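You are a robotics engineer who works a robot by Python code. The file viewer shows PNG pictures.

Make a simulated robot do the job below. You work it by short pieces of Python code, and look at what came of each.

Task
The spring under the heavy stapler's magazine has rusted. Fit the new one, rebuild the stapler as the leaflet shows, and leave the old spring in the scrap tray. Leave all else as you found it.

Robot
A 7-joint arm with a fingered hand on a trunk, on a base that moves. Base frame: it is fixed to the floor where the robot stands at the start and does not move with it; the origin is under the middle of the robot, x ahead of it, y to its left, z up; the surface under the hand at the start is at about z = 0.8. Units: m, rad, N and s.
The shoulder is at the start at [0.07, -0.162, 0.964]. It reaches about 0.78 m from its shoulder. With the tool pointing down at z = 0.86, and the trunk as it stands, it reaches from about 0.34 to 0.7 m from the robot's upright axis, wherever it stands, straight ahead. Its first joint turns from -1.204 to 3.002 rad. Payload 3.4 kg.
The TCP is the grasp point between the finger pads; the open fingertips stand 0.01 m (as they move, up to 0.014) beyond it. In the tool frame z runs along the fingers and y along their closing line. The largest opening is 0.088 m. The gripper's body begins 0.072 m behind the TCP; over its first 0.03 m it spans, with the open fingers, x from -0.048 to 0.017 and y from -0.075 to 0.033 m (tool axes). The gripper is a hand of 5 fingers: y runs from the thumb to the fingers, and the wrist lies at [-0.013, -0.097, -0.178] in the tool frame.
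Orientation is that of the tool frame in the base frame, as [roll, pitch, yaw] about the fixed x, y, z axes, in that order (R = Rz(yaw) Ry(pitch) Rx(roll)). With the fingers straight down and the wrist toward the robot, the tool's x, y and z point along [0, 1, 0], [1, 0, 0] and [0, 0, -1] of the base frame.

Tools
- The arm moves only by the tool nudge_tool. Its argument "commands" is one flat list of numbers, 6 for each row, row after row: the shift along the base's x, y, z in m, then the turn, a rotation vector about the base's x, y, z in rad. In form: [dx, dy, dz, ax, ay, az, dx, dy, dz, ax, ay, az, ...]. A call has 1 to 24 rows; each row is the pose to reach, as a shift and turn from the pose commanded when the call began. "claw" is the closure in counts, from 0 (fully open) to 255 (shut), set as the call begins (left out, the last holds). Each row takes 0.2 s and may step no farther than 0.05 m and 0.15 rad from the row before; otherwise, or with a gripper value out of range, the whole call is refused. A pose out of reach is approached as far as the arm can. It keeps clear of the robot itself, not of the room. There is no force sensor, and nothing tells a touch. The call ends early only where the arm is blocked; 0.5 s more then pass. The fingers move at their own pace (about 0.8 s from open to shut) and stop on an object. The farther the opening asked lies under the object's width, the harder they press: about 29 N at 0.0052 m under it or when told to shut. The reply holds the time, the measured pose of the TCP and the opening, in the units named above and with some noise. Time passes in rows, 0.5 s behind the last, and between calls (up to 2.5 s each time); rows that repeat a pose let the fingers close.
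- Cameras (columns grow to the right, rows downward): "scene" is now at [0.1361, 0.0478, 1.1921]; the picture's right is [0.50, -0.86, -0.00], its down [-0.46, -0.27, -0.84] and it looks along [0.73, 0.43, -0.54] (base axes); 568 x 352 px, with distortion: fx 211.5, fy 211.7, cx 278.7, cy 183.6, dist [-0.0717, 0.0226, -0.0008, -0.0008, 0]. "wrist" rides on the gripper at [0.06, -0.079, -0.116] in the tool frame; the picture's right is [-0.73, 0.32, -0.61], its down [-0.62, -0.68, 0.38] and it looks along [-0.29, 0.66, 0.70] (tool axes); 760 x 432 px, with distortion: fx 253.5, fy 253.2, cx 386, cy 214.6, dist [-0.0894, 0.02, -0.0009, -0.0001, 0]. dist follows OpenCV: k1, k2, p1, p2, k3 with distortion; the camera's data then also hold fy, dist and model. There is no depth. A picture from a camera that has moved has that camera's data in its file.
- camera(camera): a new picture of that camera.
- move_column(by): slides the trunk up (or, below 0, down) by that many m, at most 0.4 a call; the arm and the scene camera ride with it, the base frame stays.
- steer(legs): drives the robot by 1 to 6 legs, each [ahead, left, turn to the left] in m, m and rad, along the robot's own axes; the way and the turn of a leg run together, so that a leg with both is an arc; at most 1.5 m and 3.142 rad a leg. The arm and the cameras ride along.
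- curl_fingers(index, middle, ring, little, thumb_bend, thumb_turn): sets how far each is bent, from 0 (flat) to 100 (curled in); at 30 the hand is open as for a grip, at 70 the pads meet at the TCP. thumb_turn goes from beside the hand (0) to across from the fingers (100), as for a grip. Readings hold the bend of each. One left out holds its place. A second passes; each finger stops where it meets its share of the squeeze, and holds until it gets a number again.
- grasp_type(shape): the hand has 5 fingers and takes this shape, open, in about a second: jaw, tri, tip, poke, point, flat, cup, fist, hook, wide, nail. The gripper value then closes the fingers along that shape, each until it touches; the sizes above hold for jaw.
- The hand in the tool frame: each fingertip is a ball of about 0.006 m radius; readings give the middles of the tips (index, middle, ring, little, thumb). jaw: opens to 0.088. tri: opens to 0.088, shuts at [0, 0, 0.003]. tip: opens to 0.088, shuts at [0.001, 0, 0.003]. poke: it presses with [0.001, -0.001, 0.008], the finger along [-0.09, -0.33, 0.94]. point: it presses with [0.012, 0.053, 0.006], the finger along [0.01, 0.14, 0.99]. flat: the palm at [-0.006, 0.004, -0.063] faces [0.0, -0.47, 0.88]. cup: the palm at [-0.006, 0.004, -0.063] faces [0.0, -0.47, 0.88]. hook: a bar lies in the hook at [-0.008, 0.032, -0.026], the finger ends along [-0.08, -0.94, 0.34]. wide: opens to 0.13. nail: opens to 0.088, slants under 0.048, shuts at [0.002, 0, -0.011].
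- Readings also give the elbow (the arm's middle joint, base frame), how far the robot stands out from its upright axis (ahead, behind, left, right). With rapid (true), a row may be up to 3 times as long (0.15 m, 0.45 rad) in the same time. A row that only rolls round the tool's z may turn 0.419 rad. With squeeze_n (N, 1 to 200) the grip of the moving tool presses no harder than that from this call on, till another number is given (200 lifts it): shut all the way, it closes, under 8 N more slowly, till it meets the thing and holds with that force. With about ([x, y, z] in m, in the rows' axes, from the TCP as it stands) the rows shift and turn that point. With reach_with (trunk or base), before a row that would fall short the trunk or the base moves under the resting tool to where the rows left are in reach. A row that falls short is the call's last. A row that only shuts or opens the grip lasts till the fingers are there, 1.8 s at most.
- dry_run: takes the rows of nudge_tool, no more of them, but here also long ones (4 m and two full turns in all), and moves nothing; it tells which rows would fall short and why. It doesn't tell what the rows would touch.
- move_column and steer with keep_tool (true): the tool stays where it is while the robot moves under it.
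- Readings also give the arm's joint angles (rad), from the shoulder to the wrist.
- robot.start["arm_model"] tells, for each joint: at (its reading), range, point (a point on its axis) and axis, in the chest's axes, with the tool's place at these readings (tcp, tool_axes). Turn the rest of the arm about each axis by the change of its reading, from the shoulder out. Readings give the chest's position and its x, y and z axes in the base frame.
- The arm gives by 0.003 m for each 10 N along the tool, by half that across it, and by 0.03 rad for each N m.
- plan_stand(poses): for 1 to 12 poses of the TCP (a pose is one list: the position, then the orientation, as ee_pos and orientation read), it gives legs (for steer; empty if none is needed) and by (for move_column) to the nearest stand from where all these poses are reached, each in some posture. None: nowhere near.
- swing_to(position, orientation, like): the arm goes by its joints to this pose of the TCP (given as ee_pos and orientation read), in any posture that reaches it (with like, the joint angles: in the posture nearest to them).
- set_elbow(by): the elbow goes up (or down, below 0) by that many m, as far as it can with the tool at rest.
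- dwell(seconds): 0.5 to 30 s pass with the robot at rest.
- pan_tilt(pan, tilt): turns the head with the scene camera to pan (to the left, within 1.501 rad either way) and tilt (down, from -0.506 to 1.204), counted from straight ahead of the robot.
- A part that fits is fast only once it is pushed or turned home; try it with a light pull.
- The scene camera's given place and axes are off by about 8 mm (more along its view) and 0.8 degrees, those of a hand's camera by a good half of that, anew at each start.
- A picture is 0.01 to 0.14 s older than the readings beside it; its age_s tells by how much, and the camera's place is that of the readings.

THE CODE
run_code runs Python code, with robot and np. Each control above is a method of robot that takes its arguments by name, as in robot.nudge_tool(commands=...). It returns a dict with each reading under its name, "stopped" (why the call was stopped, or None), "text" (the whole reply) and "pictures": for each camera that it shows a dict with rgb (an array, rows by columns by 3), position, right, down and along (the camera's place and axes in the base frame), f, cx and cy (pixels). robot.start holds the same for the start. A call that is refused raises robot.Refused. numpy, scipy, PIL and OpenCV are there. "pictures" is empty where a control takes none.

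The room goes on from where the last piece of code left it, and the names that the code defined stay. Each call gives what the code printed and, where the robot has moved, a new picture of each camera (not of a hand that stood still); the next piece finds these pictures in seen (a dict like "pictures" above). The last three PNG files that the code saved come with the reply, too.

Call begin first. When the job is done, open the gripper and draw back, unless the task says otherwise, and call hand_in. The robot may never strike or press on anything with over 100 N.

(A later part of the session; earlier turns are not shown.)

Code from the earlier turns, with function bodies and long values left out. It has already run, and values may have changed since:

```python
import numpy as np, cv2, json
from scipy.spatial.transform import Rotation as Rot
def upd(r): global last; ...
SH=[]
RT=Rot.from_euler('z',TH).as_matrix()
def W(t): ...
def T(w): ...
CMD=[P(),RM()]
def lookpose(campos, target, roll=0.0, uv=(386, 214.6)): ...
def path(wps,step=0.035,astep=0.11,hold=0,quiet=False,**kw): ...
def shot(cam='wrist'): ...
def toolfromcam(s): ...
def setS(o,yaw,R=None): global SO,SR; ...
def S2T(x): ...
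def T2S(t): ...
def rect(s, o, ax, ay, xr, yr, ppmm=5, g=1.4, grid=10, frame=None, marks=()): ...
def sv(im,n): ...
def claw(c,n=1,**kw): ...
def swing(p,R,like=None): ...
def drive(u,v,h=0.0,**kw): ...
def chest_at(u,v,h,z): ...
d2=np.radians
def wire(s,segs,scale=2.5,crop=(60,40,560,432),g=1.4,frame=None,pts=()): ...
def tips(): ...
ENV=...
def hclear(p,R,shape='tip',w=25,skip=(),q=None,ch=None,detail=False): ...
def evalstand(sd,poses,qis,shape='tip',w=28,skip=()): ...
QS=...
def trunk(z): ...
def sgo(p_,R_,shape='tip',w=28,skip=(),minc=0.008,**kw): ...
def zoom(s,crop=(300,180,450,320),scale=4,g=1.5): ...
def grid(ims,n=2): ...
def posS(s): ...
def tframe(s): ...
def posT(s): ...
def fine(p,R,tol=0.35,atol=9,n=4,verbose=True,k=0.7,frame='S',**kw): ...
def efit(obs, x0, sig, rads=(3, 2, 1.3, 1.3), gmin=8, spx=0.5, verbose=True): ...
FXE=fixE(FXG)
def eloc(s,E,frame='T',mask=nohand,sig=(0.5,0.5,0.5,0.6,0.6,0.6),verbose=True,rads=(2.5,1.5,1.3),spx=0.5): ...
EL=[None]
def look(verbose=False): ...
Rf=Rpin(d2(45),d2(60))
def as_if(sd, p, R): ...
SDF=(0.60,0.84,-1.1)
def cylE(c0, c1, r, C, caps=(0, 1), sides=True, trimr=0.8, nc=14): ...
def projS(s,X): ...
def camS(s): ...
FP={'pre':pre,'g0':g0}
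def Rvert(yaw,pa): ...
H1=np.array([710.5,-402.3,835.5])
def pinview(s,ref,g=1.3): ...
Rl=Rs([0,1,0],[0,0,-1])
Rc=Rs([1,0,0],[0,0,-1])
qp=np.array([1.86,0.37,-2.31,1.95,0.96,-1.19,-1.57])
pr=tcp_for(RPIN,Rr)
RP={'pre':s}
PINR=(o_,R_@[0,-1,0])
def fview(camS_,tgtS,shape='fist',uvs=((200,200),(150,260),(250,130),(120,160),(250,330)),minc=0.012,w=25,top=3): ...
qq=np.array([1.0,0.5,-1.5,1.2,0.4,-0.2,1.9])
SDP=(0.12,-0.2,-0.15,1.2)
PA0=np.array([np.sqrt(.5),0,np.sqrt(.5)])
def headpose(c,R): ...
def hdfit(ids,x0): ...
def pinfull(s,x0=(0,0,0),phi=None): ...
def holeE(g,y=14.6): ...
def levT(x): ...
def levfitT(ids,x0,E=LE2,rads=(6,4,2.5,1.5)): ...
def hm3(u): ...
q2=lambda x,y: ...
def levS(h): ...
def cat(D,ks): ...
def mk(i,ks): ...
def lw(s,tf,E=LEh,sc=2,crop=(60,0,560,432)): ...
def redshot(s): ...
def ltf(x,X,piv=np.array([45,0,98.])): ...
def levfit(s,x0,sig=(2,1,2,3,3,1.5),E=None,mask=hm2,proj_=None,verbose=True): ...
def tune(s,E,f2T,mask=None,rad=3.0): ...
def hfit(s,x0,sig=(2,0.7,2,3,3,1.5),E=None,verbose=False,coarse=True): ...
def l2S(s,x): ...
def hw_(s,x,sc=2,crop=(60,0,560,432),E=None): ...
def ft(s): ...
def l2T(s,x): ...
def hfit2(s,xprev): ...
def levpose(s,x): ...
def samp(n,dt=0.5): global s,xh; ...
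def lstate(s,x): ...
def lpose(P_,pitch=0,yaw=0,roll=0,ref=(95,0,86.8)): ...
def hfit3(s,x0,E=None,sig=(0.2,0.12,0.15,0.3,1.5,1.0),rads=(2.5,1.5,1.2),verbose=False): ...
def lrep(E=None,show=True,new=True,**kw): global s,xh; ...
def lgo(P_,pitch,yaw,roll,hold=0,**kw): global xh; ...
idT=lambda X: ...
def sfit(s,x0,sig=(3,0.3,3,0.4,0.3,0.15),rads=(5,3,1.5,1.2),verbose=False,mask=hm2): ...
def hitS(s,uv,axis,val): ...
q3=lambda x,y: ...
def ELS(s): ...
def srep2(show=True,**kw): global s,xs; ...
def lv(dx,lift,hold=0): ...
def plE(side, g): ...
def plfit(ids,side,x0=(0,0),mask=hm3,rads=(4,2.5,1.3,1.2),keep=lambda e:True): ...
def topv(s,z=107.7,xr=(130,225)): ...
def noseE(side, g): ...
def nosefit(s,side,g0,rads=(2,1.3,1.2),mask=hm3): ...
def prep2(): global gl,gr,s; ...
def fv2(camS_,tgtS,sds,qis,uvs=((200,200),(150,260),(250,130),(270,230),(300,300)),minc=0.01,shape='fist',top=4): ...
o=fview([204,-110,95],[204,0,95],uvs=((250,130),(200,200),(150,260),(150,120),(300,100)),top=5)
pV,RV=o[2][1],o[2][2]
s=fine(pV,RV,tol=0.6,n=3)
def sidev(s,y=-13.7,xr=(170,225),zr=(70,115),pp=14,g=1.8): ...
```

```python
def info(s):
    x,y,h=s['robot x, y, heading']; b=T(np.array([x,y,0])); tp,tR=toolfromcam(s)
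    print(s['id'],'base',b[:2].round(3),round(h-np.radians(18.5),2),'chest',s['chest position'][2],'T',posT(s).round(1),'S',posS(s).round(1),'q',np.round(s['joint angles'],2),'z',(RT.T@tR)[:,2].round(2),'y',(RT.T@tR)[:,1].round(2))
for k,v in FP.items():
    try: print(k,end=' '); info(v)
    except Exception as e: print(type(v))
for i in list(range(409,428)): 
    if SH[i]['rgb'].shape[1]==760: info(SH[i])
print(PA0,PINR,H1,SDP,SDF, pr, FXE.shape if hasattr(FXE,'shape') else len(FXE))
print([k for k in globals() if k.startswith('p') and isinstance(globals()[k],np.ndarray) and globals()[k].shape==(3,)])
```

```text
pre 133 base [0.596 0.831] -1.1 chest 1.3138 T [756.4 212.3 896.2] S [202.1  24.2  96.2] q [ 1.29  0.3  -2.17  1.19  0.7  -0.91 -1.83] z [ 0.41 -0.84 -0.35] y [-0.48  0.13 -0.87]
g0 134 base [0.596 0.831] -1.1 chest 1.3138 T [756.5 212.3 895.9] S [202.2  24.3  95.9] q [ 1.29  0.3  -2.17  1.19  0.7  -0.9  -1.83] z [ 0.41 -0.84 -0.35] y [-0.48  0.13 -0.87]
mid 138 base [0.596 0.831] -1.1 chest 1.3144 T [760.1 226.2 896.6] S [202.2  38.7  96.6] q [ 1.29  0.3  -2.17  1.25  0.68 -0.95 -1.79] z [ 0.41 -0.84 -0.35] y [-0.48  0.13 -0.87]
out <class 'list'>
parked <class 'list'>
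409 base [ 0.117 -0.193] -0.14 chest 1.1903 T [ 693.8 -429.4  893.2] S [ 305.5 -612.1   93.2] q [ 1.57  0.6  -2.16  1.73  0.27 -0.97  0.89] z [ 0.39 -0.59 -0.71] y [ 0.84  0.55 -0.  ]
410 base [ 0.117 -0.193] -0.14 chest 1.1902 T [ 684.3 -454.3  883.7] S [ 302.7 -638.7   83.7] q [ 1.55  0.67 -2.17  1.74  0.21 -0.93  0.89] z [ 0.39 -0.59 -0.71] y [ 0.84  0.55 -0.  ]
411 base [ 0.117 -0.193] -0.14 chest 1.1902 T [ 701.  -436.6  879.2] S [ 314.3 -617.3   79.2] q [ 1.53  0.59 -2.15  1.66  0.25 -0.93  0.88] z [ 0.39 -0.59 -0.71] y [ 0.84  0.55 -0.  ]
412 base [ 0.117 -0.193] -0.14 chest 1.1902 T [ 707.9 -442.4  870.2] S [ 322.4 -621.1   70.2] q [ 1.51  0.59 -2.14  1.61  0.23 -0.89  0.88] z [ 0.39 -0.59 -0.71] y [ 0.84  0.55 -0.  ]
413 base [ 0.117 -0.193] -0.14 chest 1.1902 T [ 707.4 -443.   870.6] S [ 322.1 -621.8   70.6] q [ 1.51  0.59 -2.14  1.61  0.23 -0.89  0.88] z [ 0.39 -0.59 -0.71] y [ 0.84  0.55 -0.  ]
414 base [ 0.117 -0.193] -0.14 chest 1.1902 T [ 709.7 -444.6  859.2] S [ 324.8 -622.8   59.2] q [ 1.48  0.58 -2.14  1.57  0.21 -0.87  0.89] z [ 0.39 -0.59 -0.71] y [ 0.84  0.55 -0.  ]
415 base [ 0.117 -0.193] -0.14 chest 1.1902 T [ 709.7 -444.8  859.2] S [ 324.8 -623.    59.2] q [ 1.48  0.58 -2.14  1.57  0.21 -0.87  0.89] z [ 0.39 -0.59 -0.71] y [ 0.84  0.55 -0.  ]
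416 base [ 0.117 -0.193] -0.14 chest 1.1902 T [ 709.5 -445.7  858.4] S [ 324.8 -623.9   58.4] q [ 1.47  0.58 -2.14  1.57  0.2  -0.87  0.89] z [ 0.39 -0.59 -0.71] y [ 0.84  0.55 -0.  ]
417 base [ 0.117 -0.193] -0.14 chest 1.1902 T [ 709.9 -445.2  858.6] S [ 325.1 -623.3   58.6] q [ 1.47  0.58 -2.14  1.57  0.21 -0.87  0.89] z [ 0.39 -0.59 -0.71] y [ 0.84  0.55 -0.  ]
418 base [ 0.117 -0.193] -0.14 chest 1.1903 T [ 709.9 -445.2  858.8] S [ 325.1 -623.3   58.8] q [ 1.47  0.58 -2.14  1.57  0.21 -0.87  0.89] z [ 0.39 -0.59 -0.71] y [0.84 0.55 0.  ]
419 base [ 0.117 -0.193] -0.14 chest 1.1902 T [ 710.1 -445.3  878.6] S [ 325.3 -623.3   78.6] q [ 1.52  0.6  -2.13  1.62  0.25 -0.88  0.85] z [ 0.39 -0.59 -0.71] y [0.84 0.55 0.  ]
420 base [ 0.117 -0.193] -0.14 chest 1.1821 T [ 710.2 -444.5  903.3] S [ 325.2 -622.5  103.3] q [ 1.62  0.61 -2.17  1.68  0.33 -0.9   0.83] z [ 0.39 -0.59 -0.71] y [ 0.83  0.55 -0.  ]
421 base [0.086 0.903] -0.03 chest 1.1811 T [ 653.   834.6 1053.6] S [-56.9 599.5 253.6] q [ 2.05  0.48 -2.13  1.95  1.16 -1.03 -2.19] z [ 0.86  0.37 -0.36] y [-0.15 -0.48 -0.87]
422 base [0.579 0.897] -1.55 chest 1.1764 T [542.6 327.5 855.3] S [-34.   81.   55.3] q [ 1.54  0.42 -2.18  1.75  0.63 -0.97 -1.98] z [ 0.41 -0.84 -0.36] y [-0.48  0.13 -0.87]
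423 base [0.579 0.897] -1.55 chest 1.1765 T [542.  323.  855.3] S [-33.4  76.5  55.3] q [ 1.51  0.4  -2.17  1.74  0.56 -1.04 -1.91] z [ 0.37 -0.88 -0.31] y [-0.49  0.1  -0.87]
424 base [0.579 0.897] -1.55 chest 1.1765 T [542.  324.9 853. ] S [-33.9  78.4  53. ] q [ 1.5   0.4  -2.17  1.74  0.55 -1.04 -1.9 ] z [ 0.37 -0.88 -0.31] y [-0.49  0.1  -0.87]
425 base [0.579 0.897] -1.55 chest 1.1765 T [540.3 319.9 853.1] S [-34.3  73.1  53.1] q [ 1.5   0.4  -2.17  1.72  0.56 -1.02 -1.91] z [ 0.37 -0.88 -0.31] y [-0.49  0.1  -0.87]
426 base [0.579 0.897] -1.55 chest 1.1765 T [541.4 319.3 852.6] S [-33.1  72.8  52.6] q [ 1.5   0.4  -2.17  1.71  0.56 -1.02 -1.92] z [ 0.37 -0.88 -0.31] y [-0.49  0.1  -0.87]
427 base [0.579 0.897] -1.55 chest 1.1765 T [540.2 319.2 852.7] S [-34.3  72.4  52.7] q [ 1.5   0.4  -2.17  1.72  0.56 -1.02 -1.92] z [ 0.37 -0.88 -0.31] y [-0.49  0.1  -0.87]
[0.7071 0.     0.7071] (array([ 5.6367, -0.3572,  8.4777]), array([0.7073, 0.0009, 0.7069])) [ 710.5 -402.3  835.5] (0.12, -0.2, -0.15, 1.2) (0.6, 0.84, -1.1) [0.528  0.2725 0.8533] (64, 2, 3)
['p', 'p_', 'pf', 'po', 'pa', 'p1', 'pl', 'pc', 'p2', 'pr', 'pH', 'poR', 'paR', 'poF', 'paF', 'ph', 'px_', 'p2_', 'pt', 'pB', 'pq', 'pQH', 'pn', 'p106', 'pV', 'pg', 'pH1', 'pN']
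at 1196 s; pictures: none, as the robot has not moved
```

```python
sgo(pV+[-0.03,-0.02,0.05],RV,'fist',25); sgo([0.62,0.13,1.08],RV,'fist',25)
drive(0.10,-0.2,0.3); drive(0.12,-0.2,-0.15); trunk(1.2)
Rpk=Rvert(d2(33),PA0); print(Rpk.round(2))
swing([0.62,-0.40,1.03],Rpk,like=[1.7,0.7,-2.15,2.0,0.5,-1.05,0.8])
upd(robot.grasp_type(shape='tip')); claw(170,3); tips()
EL[0]=lambda s:eloc(s,FXE,verbose=False)
hc=np.array([710.5,-402.3,856.7]); ph=headpose(hc,Rpk); ids=[]
for d in ([-16,15,35],[-25,-9,26],[-9,8,21]):
    sgo(ph+np.array(d)/1000,Rpk,'tip',30,hold=1); s=look(); ids.append(s['id'])
g,ims=hdfit(ids,[710.5,-402.3,861.2,0,0]); sv(grid(ims,3),'a')
```

```text
at T [0.7477 0.1795 1.0346] err mm(T) [-0.9  1.4 -1.2] ang [ 0.003  0.004 -0.004] w 0.0808 q [0.984, 0.888, -1.52, 1.339, 0.705, 0.833, -0.85]
at T [0.619  0.1287 1.0799] err mm(T) [-1.  -1.3 -0.1] ang [ 0.002  0.003 -0.005] w 0.0808 q [0.81, 1.309, -1.45, 2.016, 0.899, 0.716, -1.192]
base [ 0.096 -0.196  0.289] stopped None tcp [ 0.5922 -0.2199  1.0809]
base [ 0.123 -0.202 -0.151] stopped None tcp [ 0.5597 -0.4296  1.08  ]
chest 1.198 tcp [ 0.5588 -0.4297  1.033 ] None
[[-0.39  0.84  0.39]
 [ 0.59  0.54 -0.59]
 [-0.71 -0.   -0.71]]
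swung [ 0.6204 -0.398   1.0314] [0.3669 1.9868 1.4   ] [1.941, 0.654, -2.154, 2.217, 0.567, -1.264, 0.887] elbow [ 0.3868 -0.5732  1.2818]
w 0.0268 tips [[0.5, 20.1, 3.6], [-6.9, -2.4, -40.0], [-21.0, -5.9, -47.0], [-30.7, -6.2, -51.9], [0.1, -20.9, 2.6]]
at T [ 0.696  -0.3861  0.8938] err mm(T) [ 1.8 -0.4 -0. ] ang [ 0.001 -0.001  0.001] w 0.0273 q [1.55, 0.438, -2.187, 1.696, 0.293, -1.063, 0.977]
at T [ 0.6868 -0.4072  0.8847] err mm(T) [ 1.6  2.5 -0.1] ang [ 0.001 -0.001  0.001] w 0.0273 q [1.504, 0.522, -2.155, 1.728, 0.229, -1.052, 0.949]
at T [ 0.7015 -0.3913  0.8813] err mm(T) [0.3 1.4 1.5] ang [ 0.001 -0.001  0.001] w 0.0273 q [1.484, 0.452, -2.133, 1.642, 0.26, -1.04, 0.932]
fit [ 710.14 -401.83  861.11   -0.4    -0.57] sd [0.72 0.36 0.42 0.9  0.65] n 48 med 0.24
at 1214 s; pictures: scene, wrist, a.png
```

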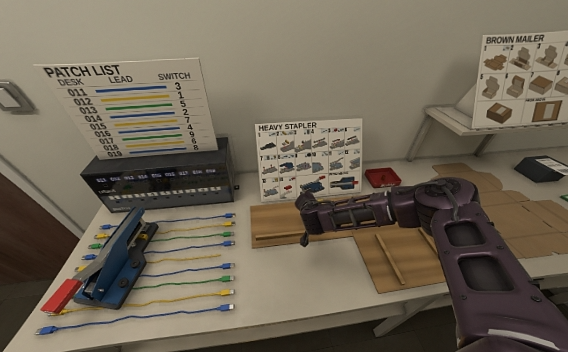

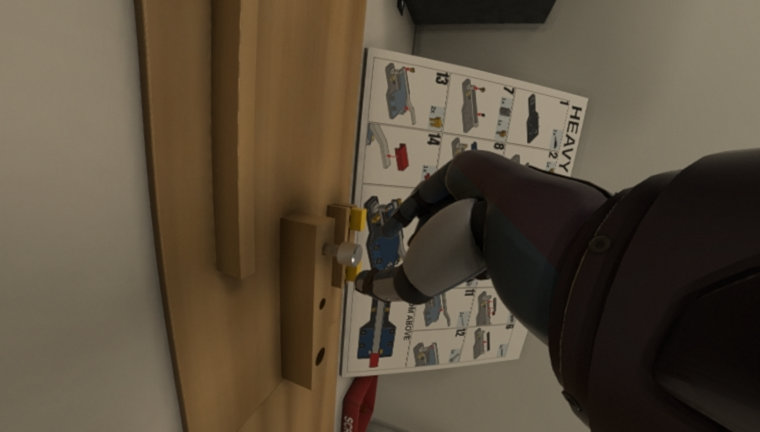

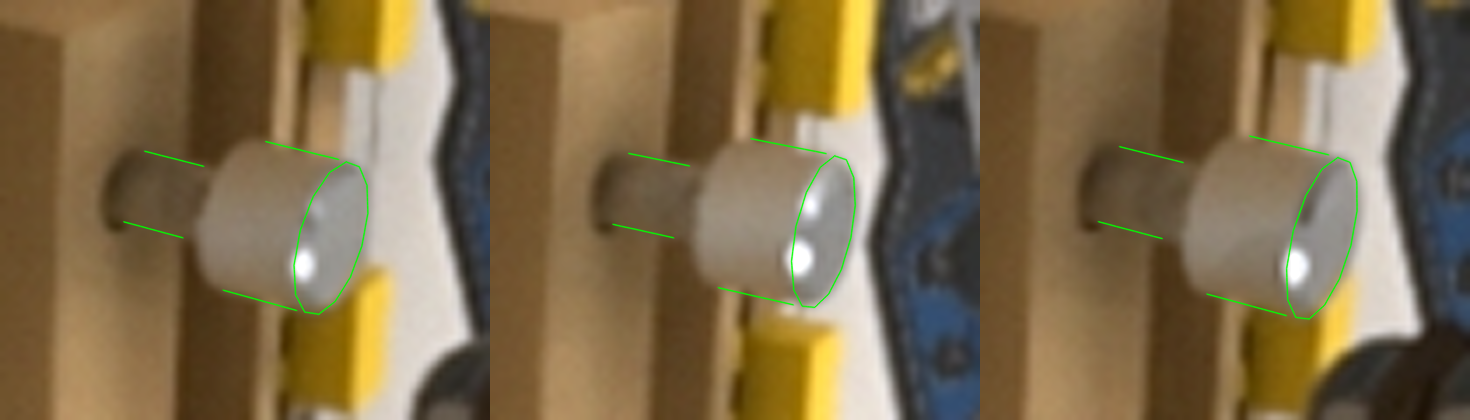

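```python
hc=np.array([710.3,-402.0,856.6]); ph=headpose(hc,Rpk)
s=fine(ph+np.array([-2,3,12])/1000,Rpk,tol=0.5,n=2,frame='T')
s=fine(ph,Rpk,tol=0.4,n=4,frame='T'); FP['pick_pre']=s
g,ims=hdfit(ids+[s['id']],g)
sv(grid([zoom(RP['pick_pre'],(310,190,430,310),6,1.7),zoom(s,(310,190,430,310),6,1.7)]),'a')
```

```text
fine 577 n 202 errT [ 0.24  0.43 -0.7 ] [ 2.  -0.6  2.8]
 fine 578 n 207 errT [ 0.05  0.91 -0.28] [ 1.9 -1.   2.9]
 fine 579 n 209 errT [1.   1.54 0.65] [ 1.5 -1.2  1.8]
 fine 580 n 198 errT [-0.96  0.36  0.31] [ 2.2 -1.3  2.8]
 fine 581 n 198 errT [-1.04  0.4   0.24] [ 1.3 -1.3  0.9]
 fine 582 n 208 errT [-0.16 -0.57  0.43] [ 1.4 -1.1  1.5]
fit [ 709.81 -401.72  861.24   -0.55   -0.83] sd [0.71 0.35 0.42 0.9  0.64] n 48 med 0.23
at 1217 s; pictures: scene, wrist, a.png
```

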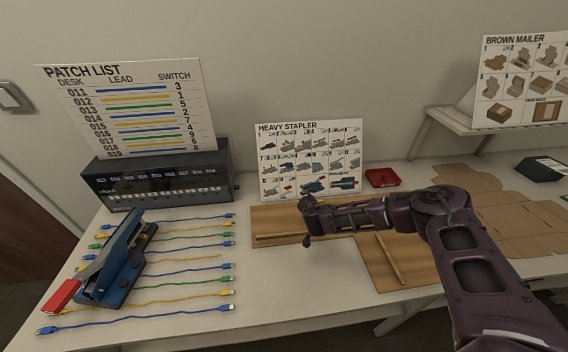

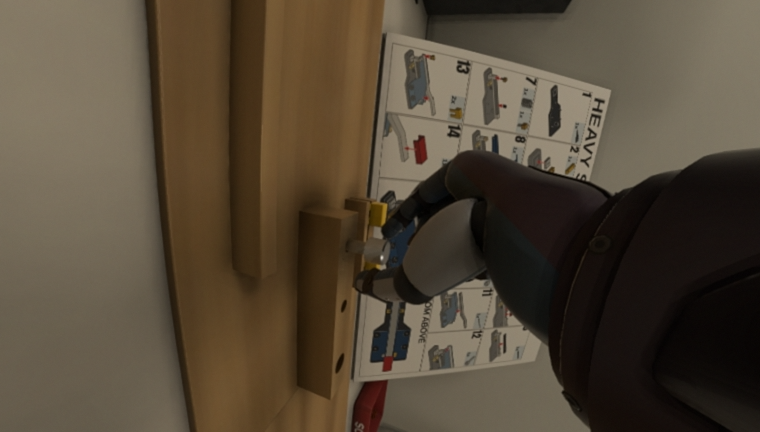

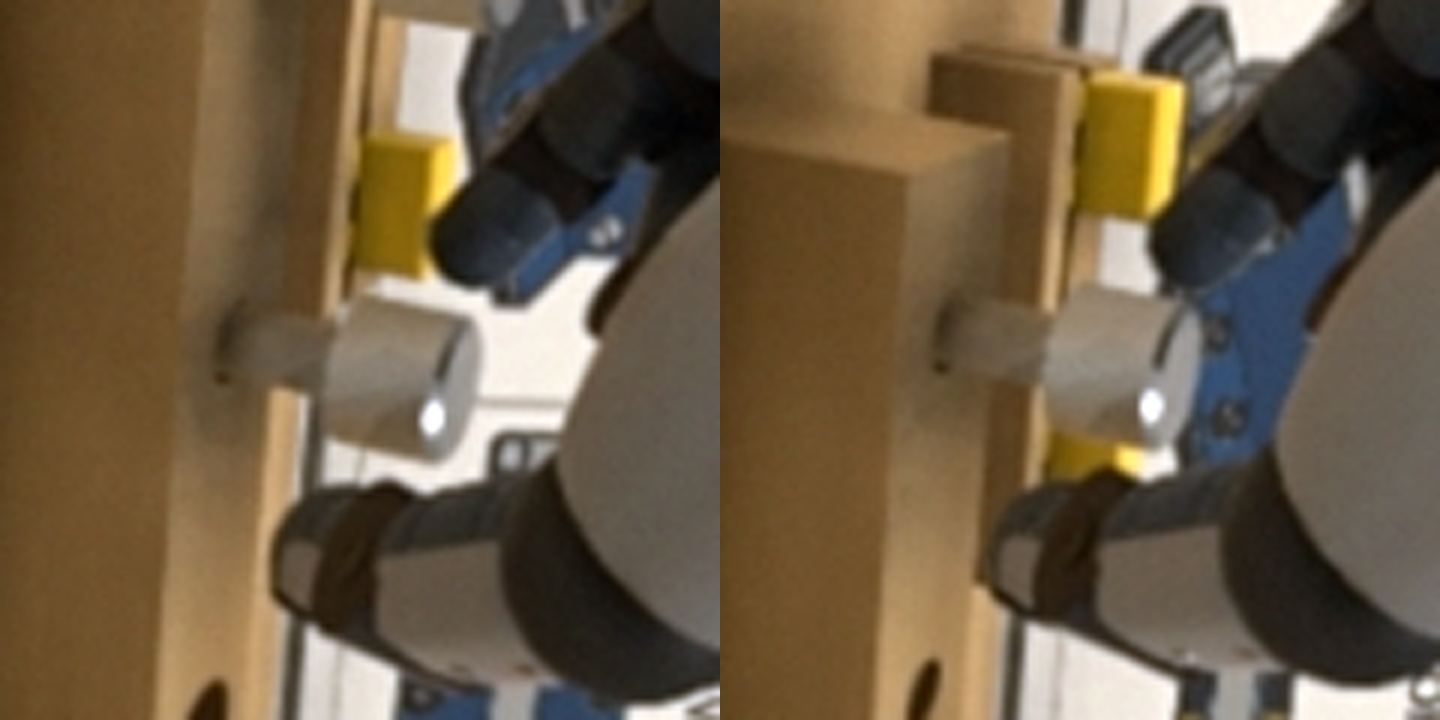

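```python
s=fine(ph+np.array([0,0.5,0])/1000,Rpk,tol=0.45,n=3,frame='T'); FP['pick_pre']=s
claw(205,3); claw(255,6,squeeze_n=20); s=look(); FP['pick0']=s; tips()
ims=[zoom(FP['pick_pre'],(280,190,430,310),4,1.7),zoom(s,(280,190,430,310),4,1.7)]
path([(CMD[0]+W([0,0,0.02]),CMD[1])],step=0.005,quiet=True); path([(CMD[0]+W([0,0,0.025]),CMD[1])],step=0.008,hold=1); s=look(); FP['pick1']=s; tips()
po,pa=pinfull(s,(0,-1,0)); print(po,pa); po_,pa_=pinfull(RP['pick1'],(0,-1,0)); print(po_,pa_)
ims+=[zoom(RP['pick1'],(280,190,430,310),4,1.7),zoom(s,(280,190,430,310),4,1.7)]
sv(grid(ims),'a')
```

```text
fine 583 n 209 errT [-0.04 -0.28 -0.19] [ 1.7 -1.9  1.6]
w 0.0125 tips [[1.8, 10.5, 3.2], [-7.7, -2.0, -49.1], [-21.1, -3.9, -54.8], [-30.2, -3.7, -58.9], [0.1, -9.8, 1.7]]
at T [ 0.7081 -0.4018  0.903 ] err mm(T) [-1.9 -2.  -0.7] ang [ 0.002 -0.001  0.002] w 0.0119 q [1.532, 0.482, -2.126, 1.651, 0.307, -1.009, 0.888]
w 0.0119 tips [[0.1, 12.6, 3.4], [-7.7, -2.0, -49.1], [-21.1, -3.9, -54.8], [-30.2, -3.7, -58.9], [0.8, -10.2, 1.9]]
  feat [ 0.04 33.41 38.75 33.37 38.71] phi -4.7 etilt -1.9
[5.0447 0.1036 6.6419] [ 0.7395 -0.072   0.6693]
  feat [ 4.76 34.78 39.08 30.03 34.32] phi 5.5 etilt -2.1
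[ 7.7608  0.778  11.3459] [0.6323 0.0237 0.7744]
at 1224 s; pictures: scene, wrist, a.png
```

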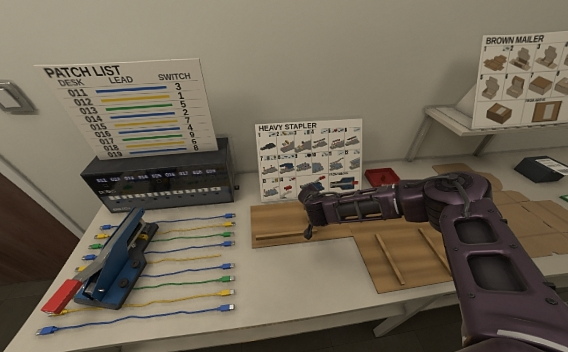

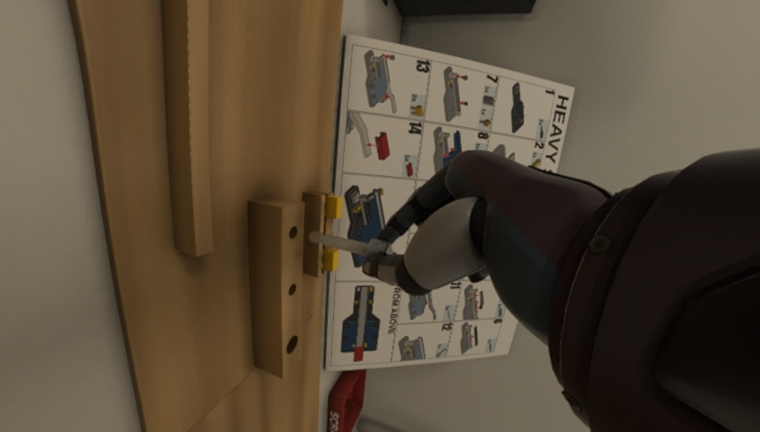

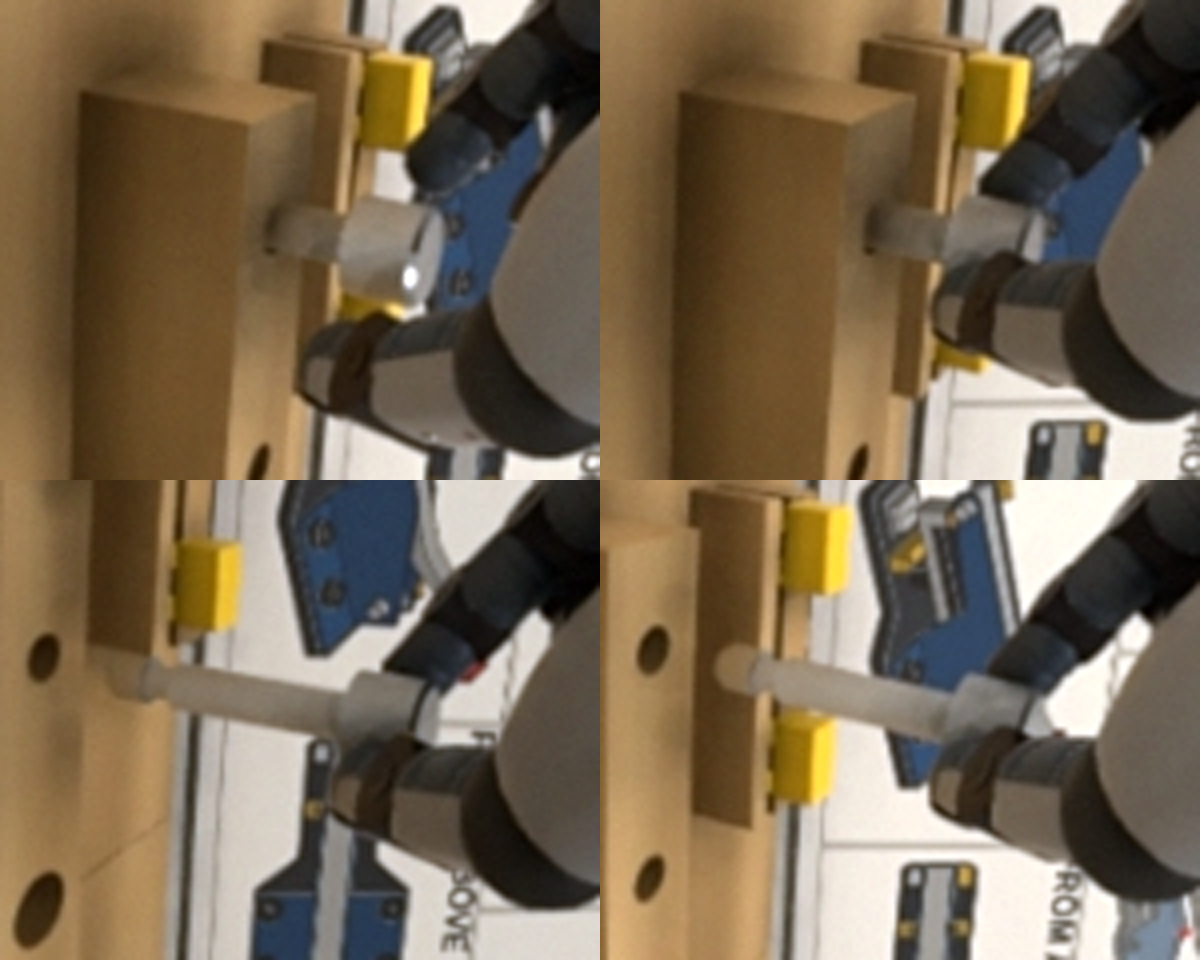

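```python
EL[0]=None; ENV.pop('pin1',None)
sgo([0.66,-0.39,1.0],Rpk,'tip',16); sgo([0.58,-0.38,1.06],Rpk,'tip',16)
drive(0.085,-0.2,0.0); drive(0.08,0.89,0.0); trunk(1.33)
pHF=S2T([170,110,290]); p_,R_=as_if(SDF,pHF,Rf); print(p_)
swing(p_,R_,like=qp); tips()
s=shot(); sv(zoom(s,(280,190,430,310),5,1.9),'a')
```

```text
at T [ 0.6581 -0.3915  1.0014] err mm(T) [-1.9 -1.5  1.4] ang [ 0.    -0.001  0.001] w 0.0118 q [1.724, 0.6, -2.061, 2.018, 0.459, -1.227, 0.824]
at T [ 0.5786 -0.3836  1.0595] err mm(T) [-1.4 -3.6 -0.5] ang [ 0.005 -0.001  0.005] w 0.0118 q [1.993, 0.632, -2.157, 2.384, 0.592, -1.396, 0.988]
base [ 0.083 -0.196  0.007] stopped None tcp [ 0.5634 -0.312   1.059 ]
base [ 0.093  0.888 -0.004] stopped None tcp [0.5675 0.7681 1.0591]
chest 1.3308 tcp [0.5678 0.7695 1.1734] None
[0.6372 0.7737 1.09  ]
swung [0.6376 0.7733 1.0912] [ 0.478  -0.3924  1.2   ] [1.866, 0.384, -2.311, 1.951, 0.958, -1.187, -1.578] elbow [0.4445 0.6291 1.3925]
w 0.0155 tips [[0.6, 11.4, 2.1], [-7.6, -2.4, -49.8], [-21.1, -3.9, -54.8], [-30.2, -3.7, -58.9], [1.3, -11.5, 2.2]]
at 1239 s; pictures: scene, wrist, a.png
```

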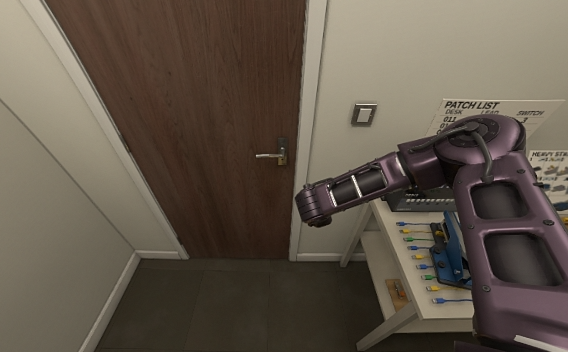

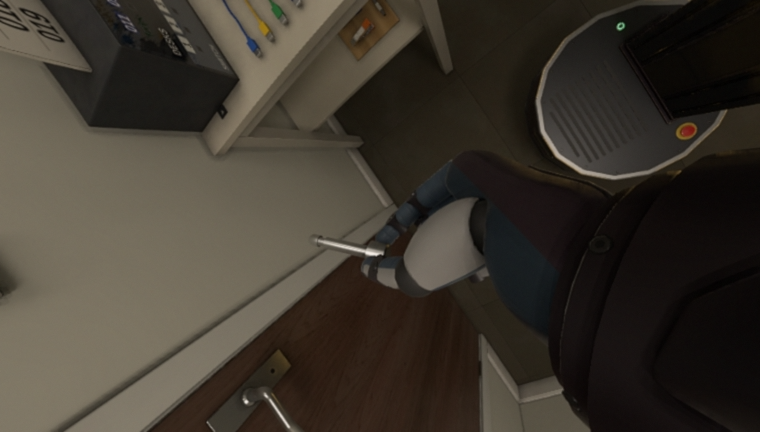

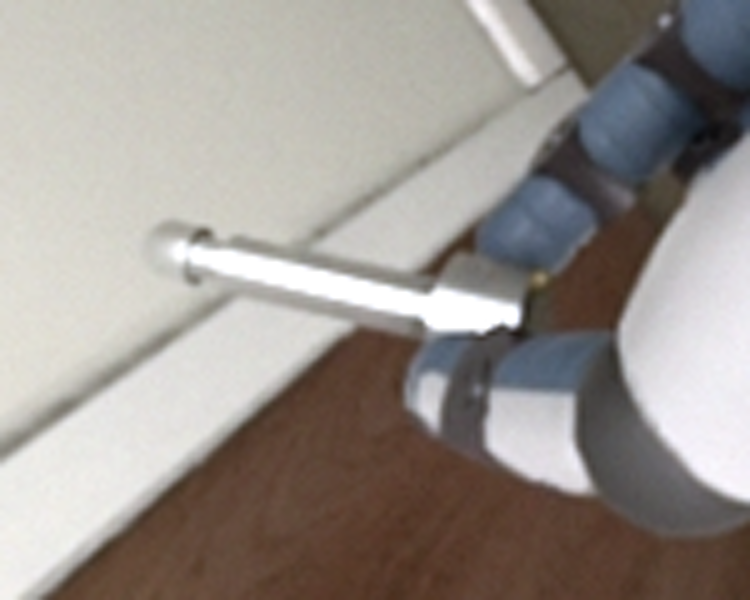

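```python
drive(0.08,0.87,-1.1); drive(0.60,0.84,-1.1)
sgo(pHF,Rf,'tip',16); sgo(S2T([195,95,150]),Rf,'tip',16); sgo(S2T([202,80,98]),Rf,'tip',16,hold=1)
s=look(True); tips(); po,pa=pinfull(s,(0,-1,0)); print(po,pa); print('tip',T2S(tframe(s)(po+pa*44.3)),'axis',SR.T@RT.T@toolfromcam(s)[1]@pa)
HF=np.array([204.5,16.0,95.3])
gh=efit([(s,lambda g:projS(s,holeE(g,16.0).reshape(-1,3)).reshape(-1,2,2),None)],[204.8,95,4.5],(1,1,0.2),rads=(2,1.3,1))
u=projS(s,[HF])[0].astype(int)
sv(np.hstack([wire(s,list(holeE(gh,16.0)),6,(u[0]-40,u[1]-45,u[0]+130,u[1]+55),2.0)]),'a'); sv(pinview(s,PINR),'b')
```

```text
base [ 0.079  0.867 -1.106] stopped None tcp [0.2233 0.3294 1.0902]
base [ 0.605  0.852 -1.114] stopped None tcp [0.7501 0.31   1.0898]
at T [0.7481 0.3036 1.0901] err mm(T) [0.8 0.2 0.1] ang [-0.001  0.004 -0.002] w 0.0144 q [1.869, 0.394, -2.32, 1.943, 0.956, -1.175, -1.6]
at T [0.7689 0.2807 0.9505] err mm(T) [ 1.3 -1.8  0.5] ang [ 0.     0.006 -0.   ] w 0.0033 q [1.414, 0.323, -2.215, 1.515, 0.698, -1.101, -1.67]
at T [0.7726 0.2661 0.8966] err mm(T) [ 2.  -0.1 -1.4] ang [-0.001  0.002 -0.   ] w 0.0002 q [1.246, 0.276, -2.149, 1.26, 0.637, -0.998, -1.758]
loc 587 n 155 / 197 med 0.3 shift [-0.1 -0.8  0.3]
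w 0.0002 tips [[4.7, -9.5, -3.1], [-7.6, 0.5, -46.3], [-20.4, -4.9, -54.9], [-30.9, -5.0, -59.4], [-4.6, 8.8, -4.0]]
  feat [ 2.89 34.05 39.71 31.15 36.81] phi 0.9 etilt -1.0
[ 6.5724 -0.2975  9.6067] [ 0.6908 -0.0043  0.7231]
tip [207.3001  23.676   96.8941] axis [ 0.0224 -0.9997 -0.0072]
fit [204.72  95.67   4.44] sd [0.35 0.42 0.18] n 10 med 0.34
at 1251 s; pictures: scene, wrist, a.png, b.png
```

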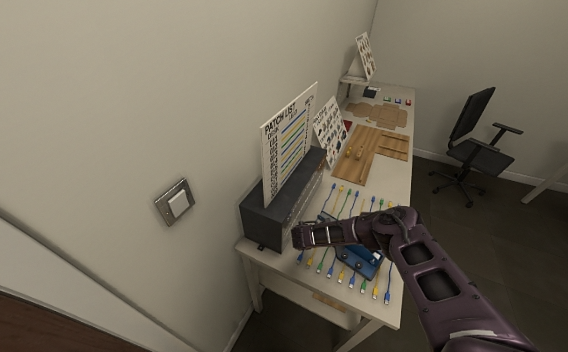

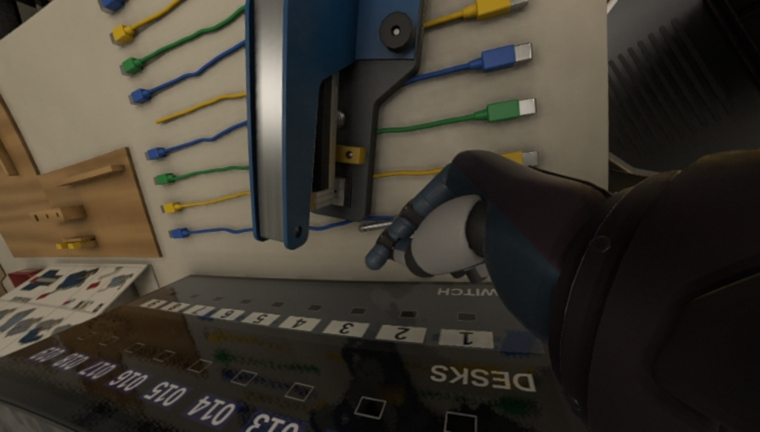

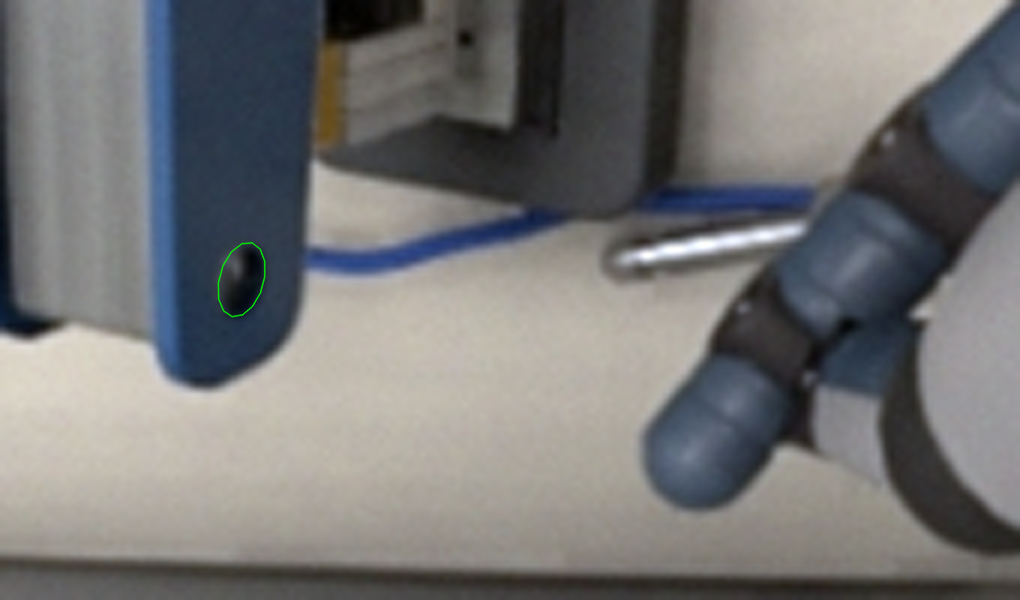

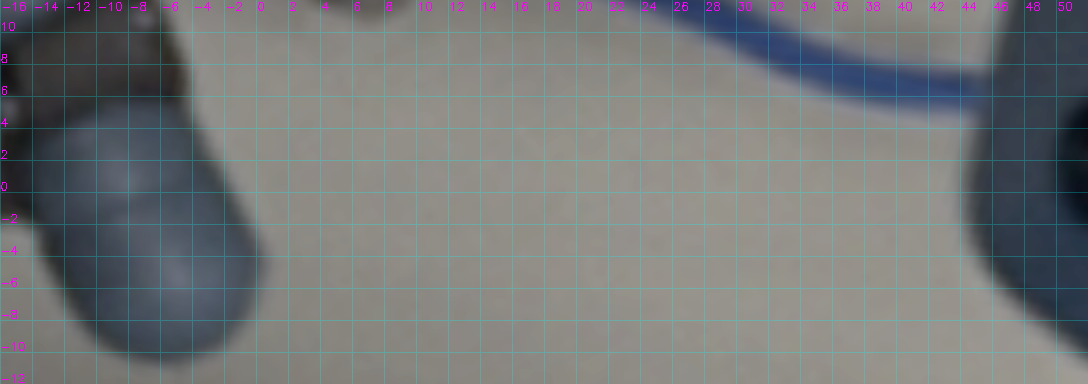

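```python
claw(170,3); tips()
ids=[]
for p_ in ([200,130,120],[190,170,110],[165,150,140]):
    sgo(S2T(p_),Rf,'tip',30,hold=1); s=look(True); ids.append(s['id'])
sv(grid([zoom(SH[i],(140,130,440,330),3,1.6) for i in ids]),'a')
```

```text
w 0.0269 tips [[0.0, 20.3, 4.5], [-7.7, -2.7, -39.4], [-21.0, -6.0, -47.2], [-30.0, -7.4, -52.2], [0.1, -20.9, 3.0]]
at T [0.7819 0.314  0.9178] err mm(T) [ 0.6 -1.  -2.2] ang [-0.001  0.002 -0.   ] w 0.0269 q [1.281, 0.279, -2.136, 1.485, 0.607, -1.182, -1.646]
loc 588 n 131 / 171 med 0.32 shift [-0.4  0.2  0.8]
at T [0.7819 0.3554 0.909 ] err mm(T) [-0.1 -0.9 -1. ] ang [-0.     0.004  0.   ] w 0.0269 q [1.239, 0.253, -2.145, 1.574, 0.557, -1.283, -1.552]
loc 589 n 79 / 117 med 0.5 shift [-0.4  0.1  0.2]
at T [0.7534 0.3435 0.9404] err mm(T) [0.8 0.2 0.4] ang [0.002 0.005 0.001] w 0.0269 q [1.319, 0.365, -2.147, 1.73, 0.562, -1.309, -1.56]
loc 590 n 132 / 180 med 0.43 shift [0.2 0.1 0.1]
at 1256 s; pictures: scene, wrist, a.png
```

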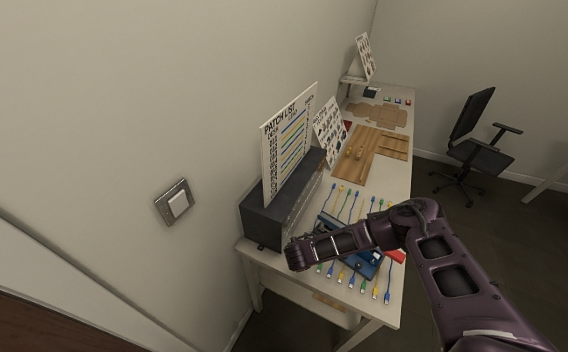

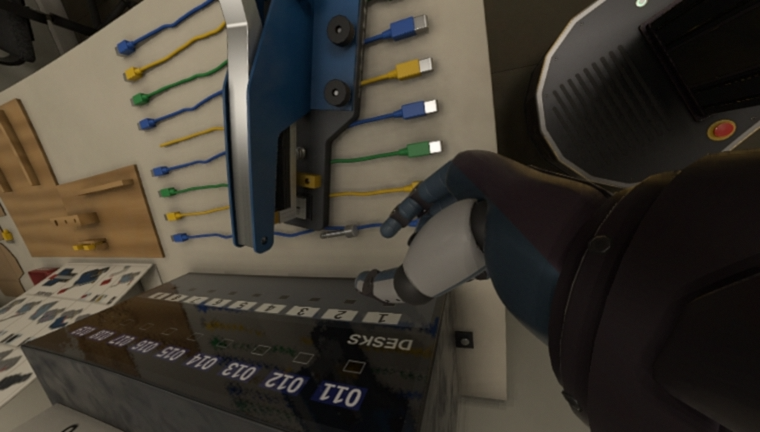

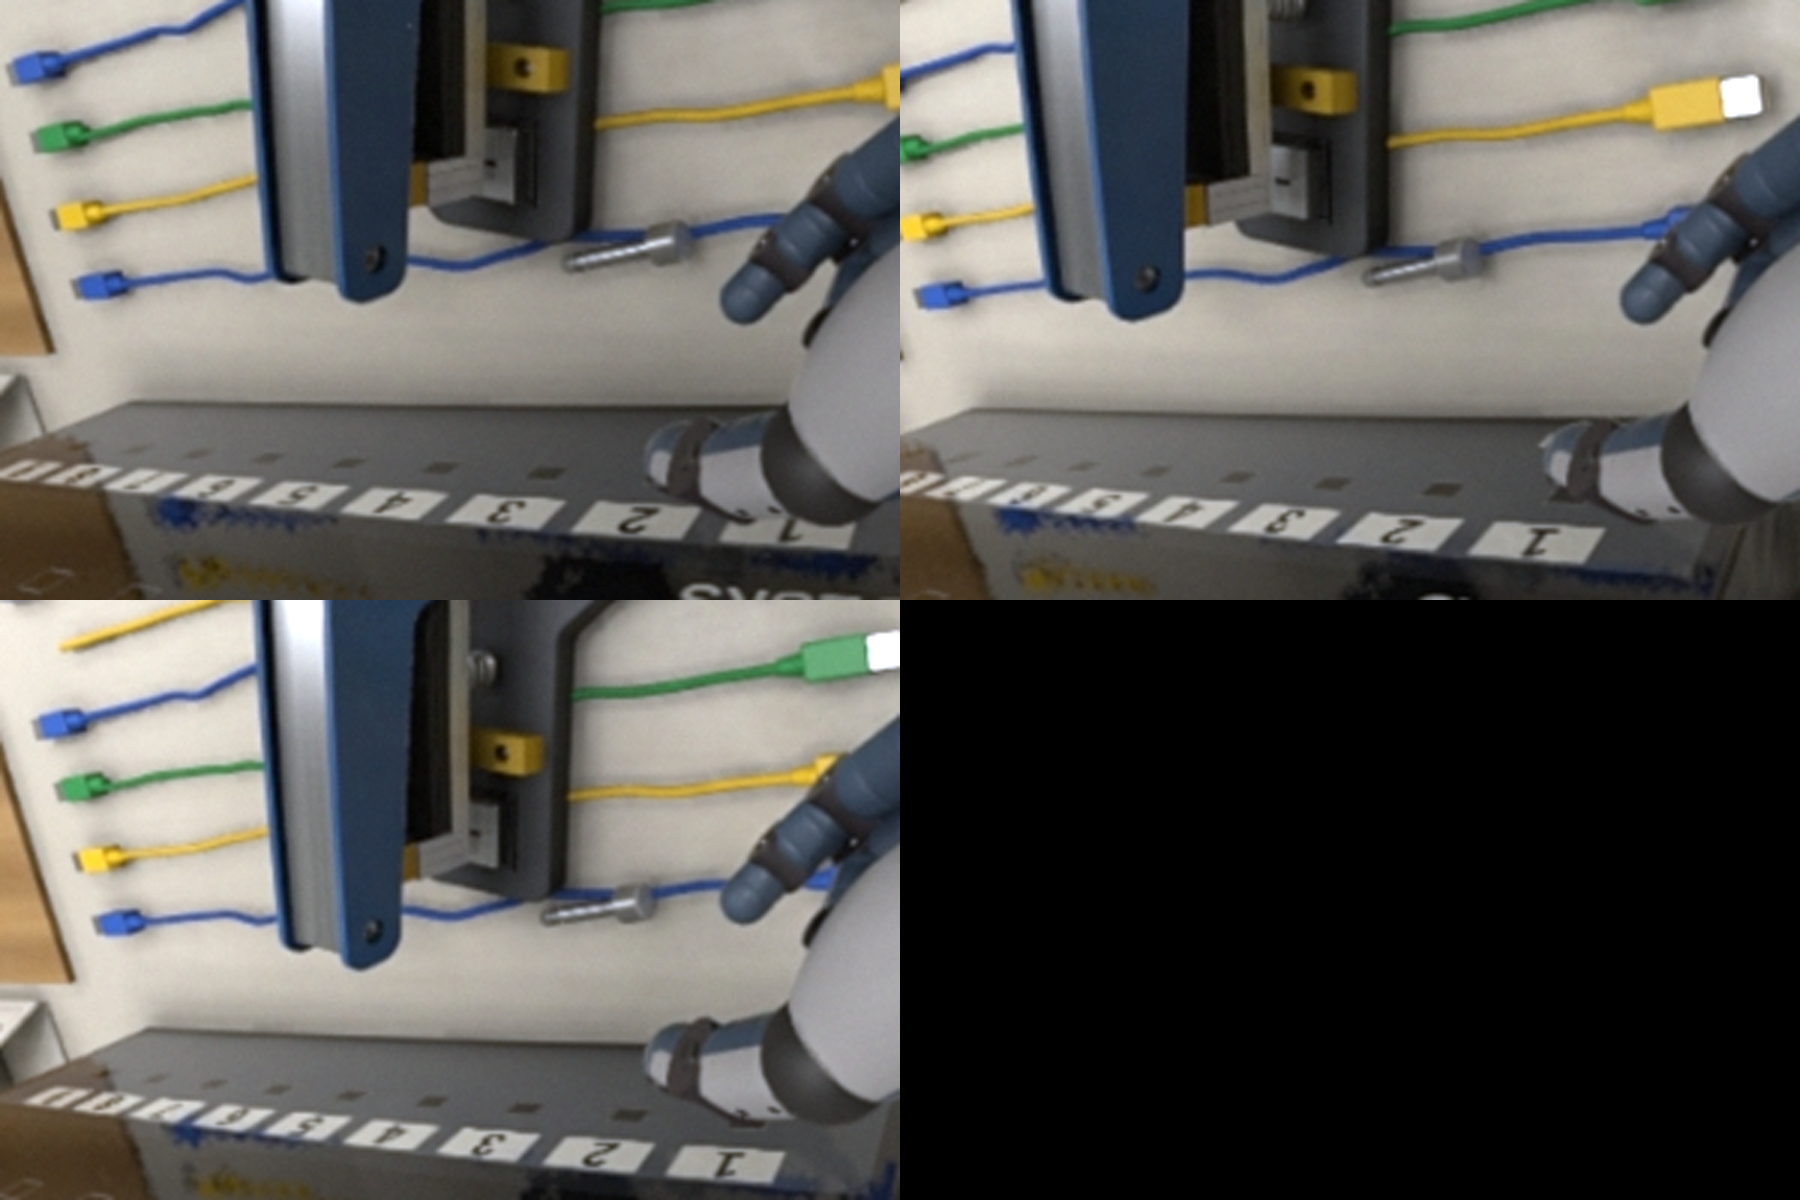

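```python
ids=[587,588,589,590]
ims=[rect(SH[i],np.array([0,0,7.]),np.array([1.,0,0]),np.array([0,1.,0]),(180,260),(10,120),6,g=1.6) for i in ids]
sv(np.hstack(ims),'a')
qis=QS+[qp,np.array(SH[73]['joint angles'])]
info(SH[73])
for lean in (0,20):
    R_=SR@Rot.from_euler('x',-lean,degrees=True).as_matrix()@SR.T@Rc
    ps=[(S2T([215,65,60]),R_),(S2T([215,65,11]),R_),(S2T([204.5,70,98]),R_),(S2T([204.5,26,98]),R_)]
    print(lean,[hclear(*p__,'tip',22,detail=True,skip=('plugs',)) for p__ in ps[1::2]])
    for sd in [(0.6,0.85,-1.11,1.3),(0.12,0.30,0,1.25),(0.13,0.35,0,1.22),(0.13,0.45,-0.2,1.22),(0.13,0.3,0.2,1.22),(0.3,0.72,-0.6,1.22)]:
        m,qs=evalstand(sd,ps,qis); print('  ',sd,round(m,2),None if not qs else qs[-1].round(2))
```

```text
73 base [0.116 0.304] -0.0 chest 1.2972 T [746.8 167.1 927.8] S [204.4 -21.8 127.8] q [ 1.31  0.45 -1.82  1.21  0.75 -0.94  1.44] z [ 0. -0. -1.] y [ 0.97 -0.26  0.  ]
0 [{'table': np.float64(-0.5), 'plL': np.float64(2.7), 'lever': np.float64(7.0), 'mag': np.float64(10.5)}, {'plL': np.float64(4.2), 'lever': np.float64(8.0), 'mag': np.float64(10.5), 'plR': np.float64(20.4)}]
   (0.6, 0.85, -1.11, 1.3) -1.02 [ 1.23  0.28 -2.14  0.61 -0.42  0.48  1.97]
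   (0.12, 0.3, 0, 1.25) 0.1 [ 1.48  0.28 -2.12  1.14  0.96 -0.86  1.57]
   (0.13, 0.35, 0, 1.22) 0.45 [ 1.55  0.46 -2.09  1.32  0.94 -0.88  1.54]
   (0.13, 0.45, -0.2, 1.22) 0.25 [ 1.53  0.33 -2.12  1.07 -2.01  0.68 -1.94]
   (0.13, 0.3, 0.2, 1.22) 0.43 [ 1.58  0.63 -2.12  1.47  0.87 -0.98  1.71]
   (0.3, 0.72, -0.6, 1.22) 0.44 [ 1.11  0.49 -1.13  0.97  1.07 -0.86  0.09]
20 [{'table': np.float64(-0.3), 'base': np.float64(23.5), 'panel': np.float64(24.5), 'plL': np.float64(31.5)}, {'plL': np.float64(3.9), 'lever': np.float64(7.5), 'mag': np.float64(9.7), 'plR': np.float64(30.1)}]
   (0.6, 0.85, -1.11, 1.3) 0.45 [ 1.01  0.5  -1.33  1.02  1.04 -0.57 -0.36]
   (0.12, 0.3, 0, 1.25) -1.04 None
   (0.13, 0.35, 0, 1.22) 0.21 [ 1.57  0.24 -2.2   1.14  1.04 -1.12  1.38]
   (0.13, 0.45, -0.2, 1.22) -1.06 [ 1.23 -0.03 -1.64  0.5   0.7  -0.99  0.85]
   (0.13, 0.3, 0.2, 1.22) 0.22 [ 1.61  0.4  -2.24  1.29  1.04 -1.19  1.53]
   (0.3, 0.72, -0.6, 1.22) 0.45 [ 1.43  0.46 -1.91  1.14  0.88 -0.74  0.68]
at 1256 s; pictures: a.png
```

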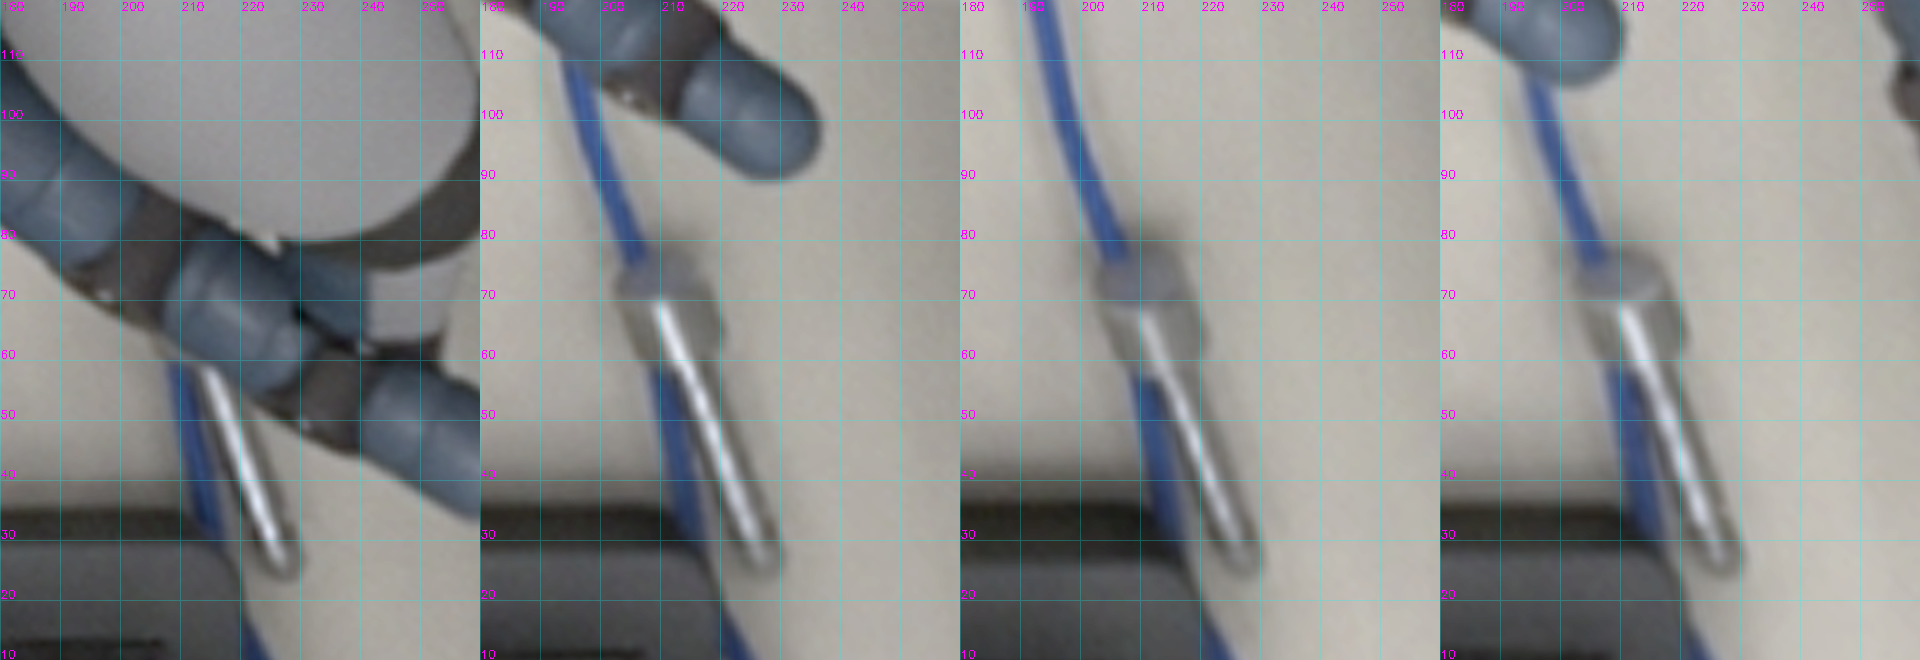

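```python
def lie(g):
    ax=np.array([np.sin(np.radians(g[3])),-np.cos(np.radians(g[3])),0])*np.cos(np.radians(g[4]))+[0,0,-np.sin(np.radians(g[4]))]
    return np.array(g[:3]),ax
def lieE(g,C):
    o,ax=lie(g); t=np.cross(ax,C-(o+ax*40.3)); t/=np.linalg.norm(t); d=C-(o+ax*40.3); d/=np.linalg.norm(d); f=np.cross(d,t); f*=np.sign(f@ax)
    tipc=[o+ax*40.3+4*(np.cos(a)*f+np.sin(a)*t) for a in np.linspace(-1.2,1.2,5)]
    return np.vstack([cylE(o,o-ax*12,8,C,caps=(1,),trimr=1.5),cylE(o+ax*5,o+ax*30,4,C,caps=()),[[tipc[i],tipc[i+1]] for i in range(4)]])
def liefit(ids,g0,rads=(2,1.5,1.2)):
    g=efit([(SH[i],(lambda s:lambda g:projS(s,lieE(g,camS(s)).reshape(-1,3)).reshape(-1,2,2))(SH[i]),hm3) for i in ids],g0,(1,1,2,2,2),rads=rads,gmin=4); ims=[]
    for i in ids:
        u=projS(SH[i],[lie(g)[0]+lie(g)[1]*15])[0].astype(int); u=np.clip(u,45,[710,385]); ims.append(wire(SH[i],list(lieE(g,camS(SH[i]))),7,(u[0]-42,u[1]-42,u[0]+42,u[1]+42),1.7))
    return g,ims
gp,ims=liefit([588,589,590],[213,63.5,9,19,5]); sv(grid(ims,3),'a')
```

```text
fit [213.25  63.69   7.29  20.95   3.96] sd [0.37 0.53 0.99 0.4  0.62] n 106 med 0.14
at 1256 s; pictures: a.png
```

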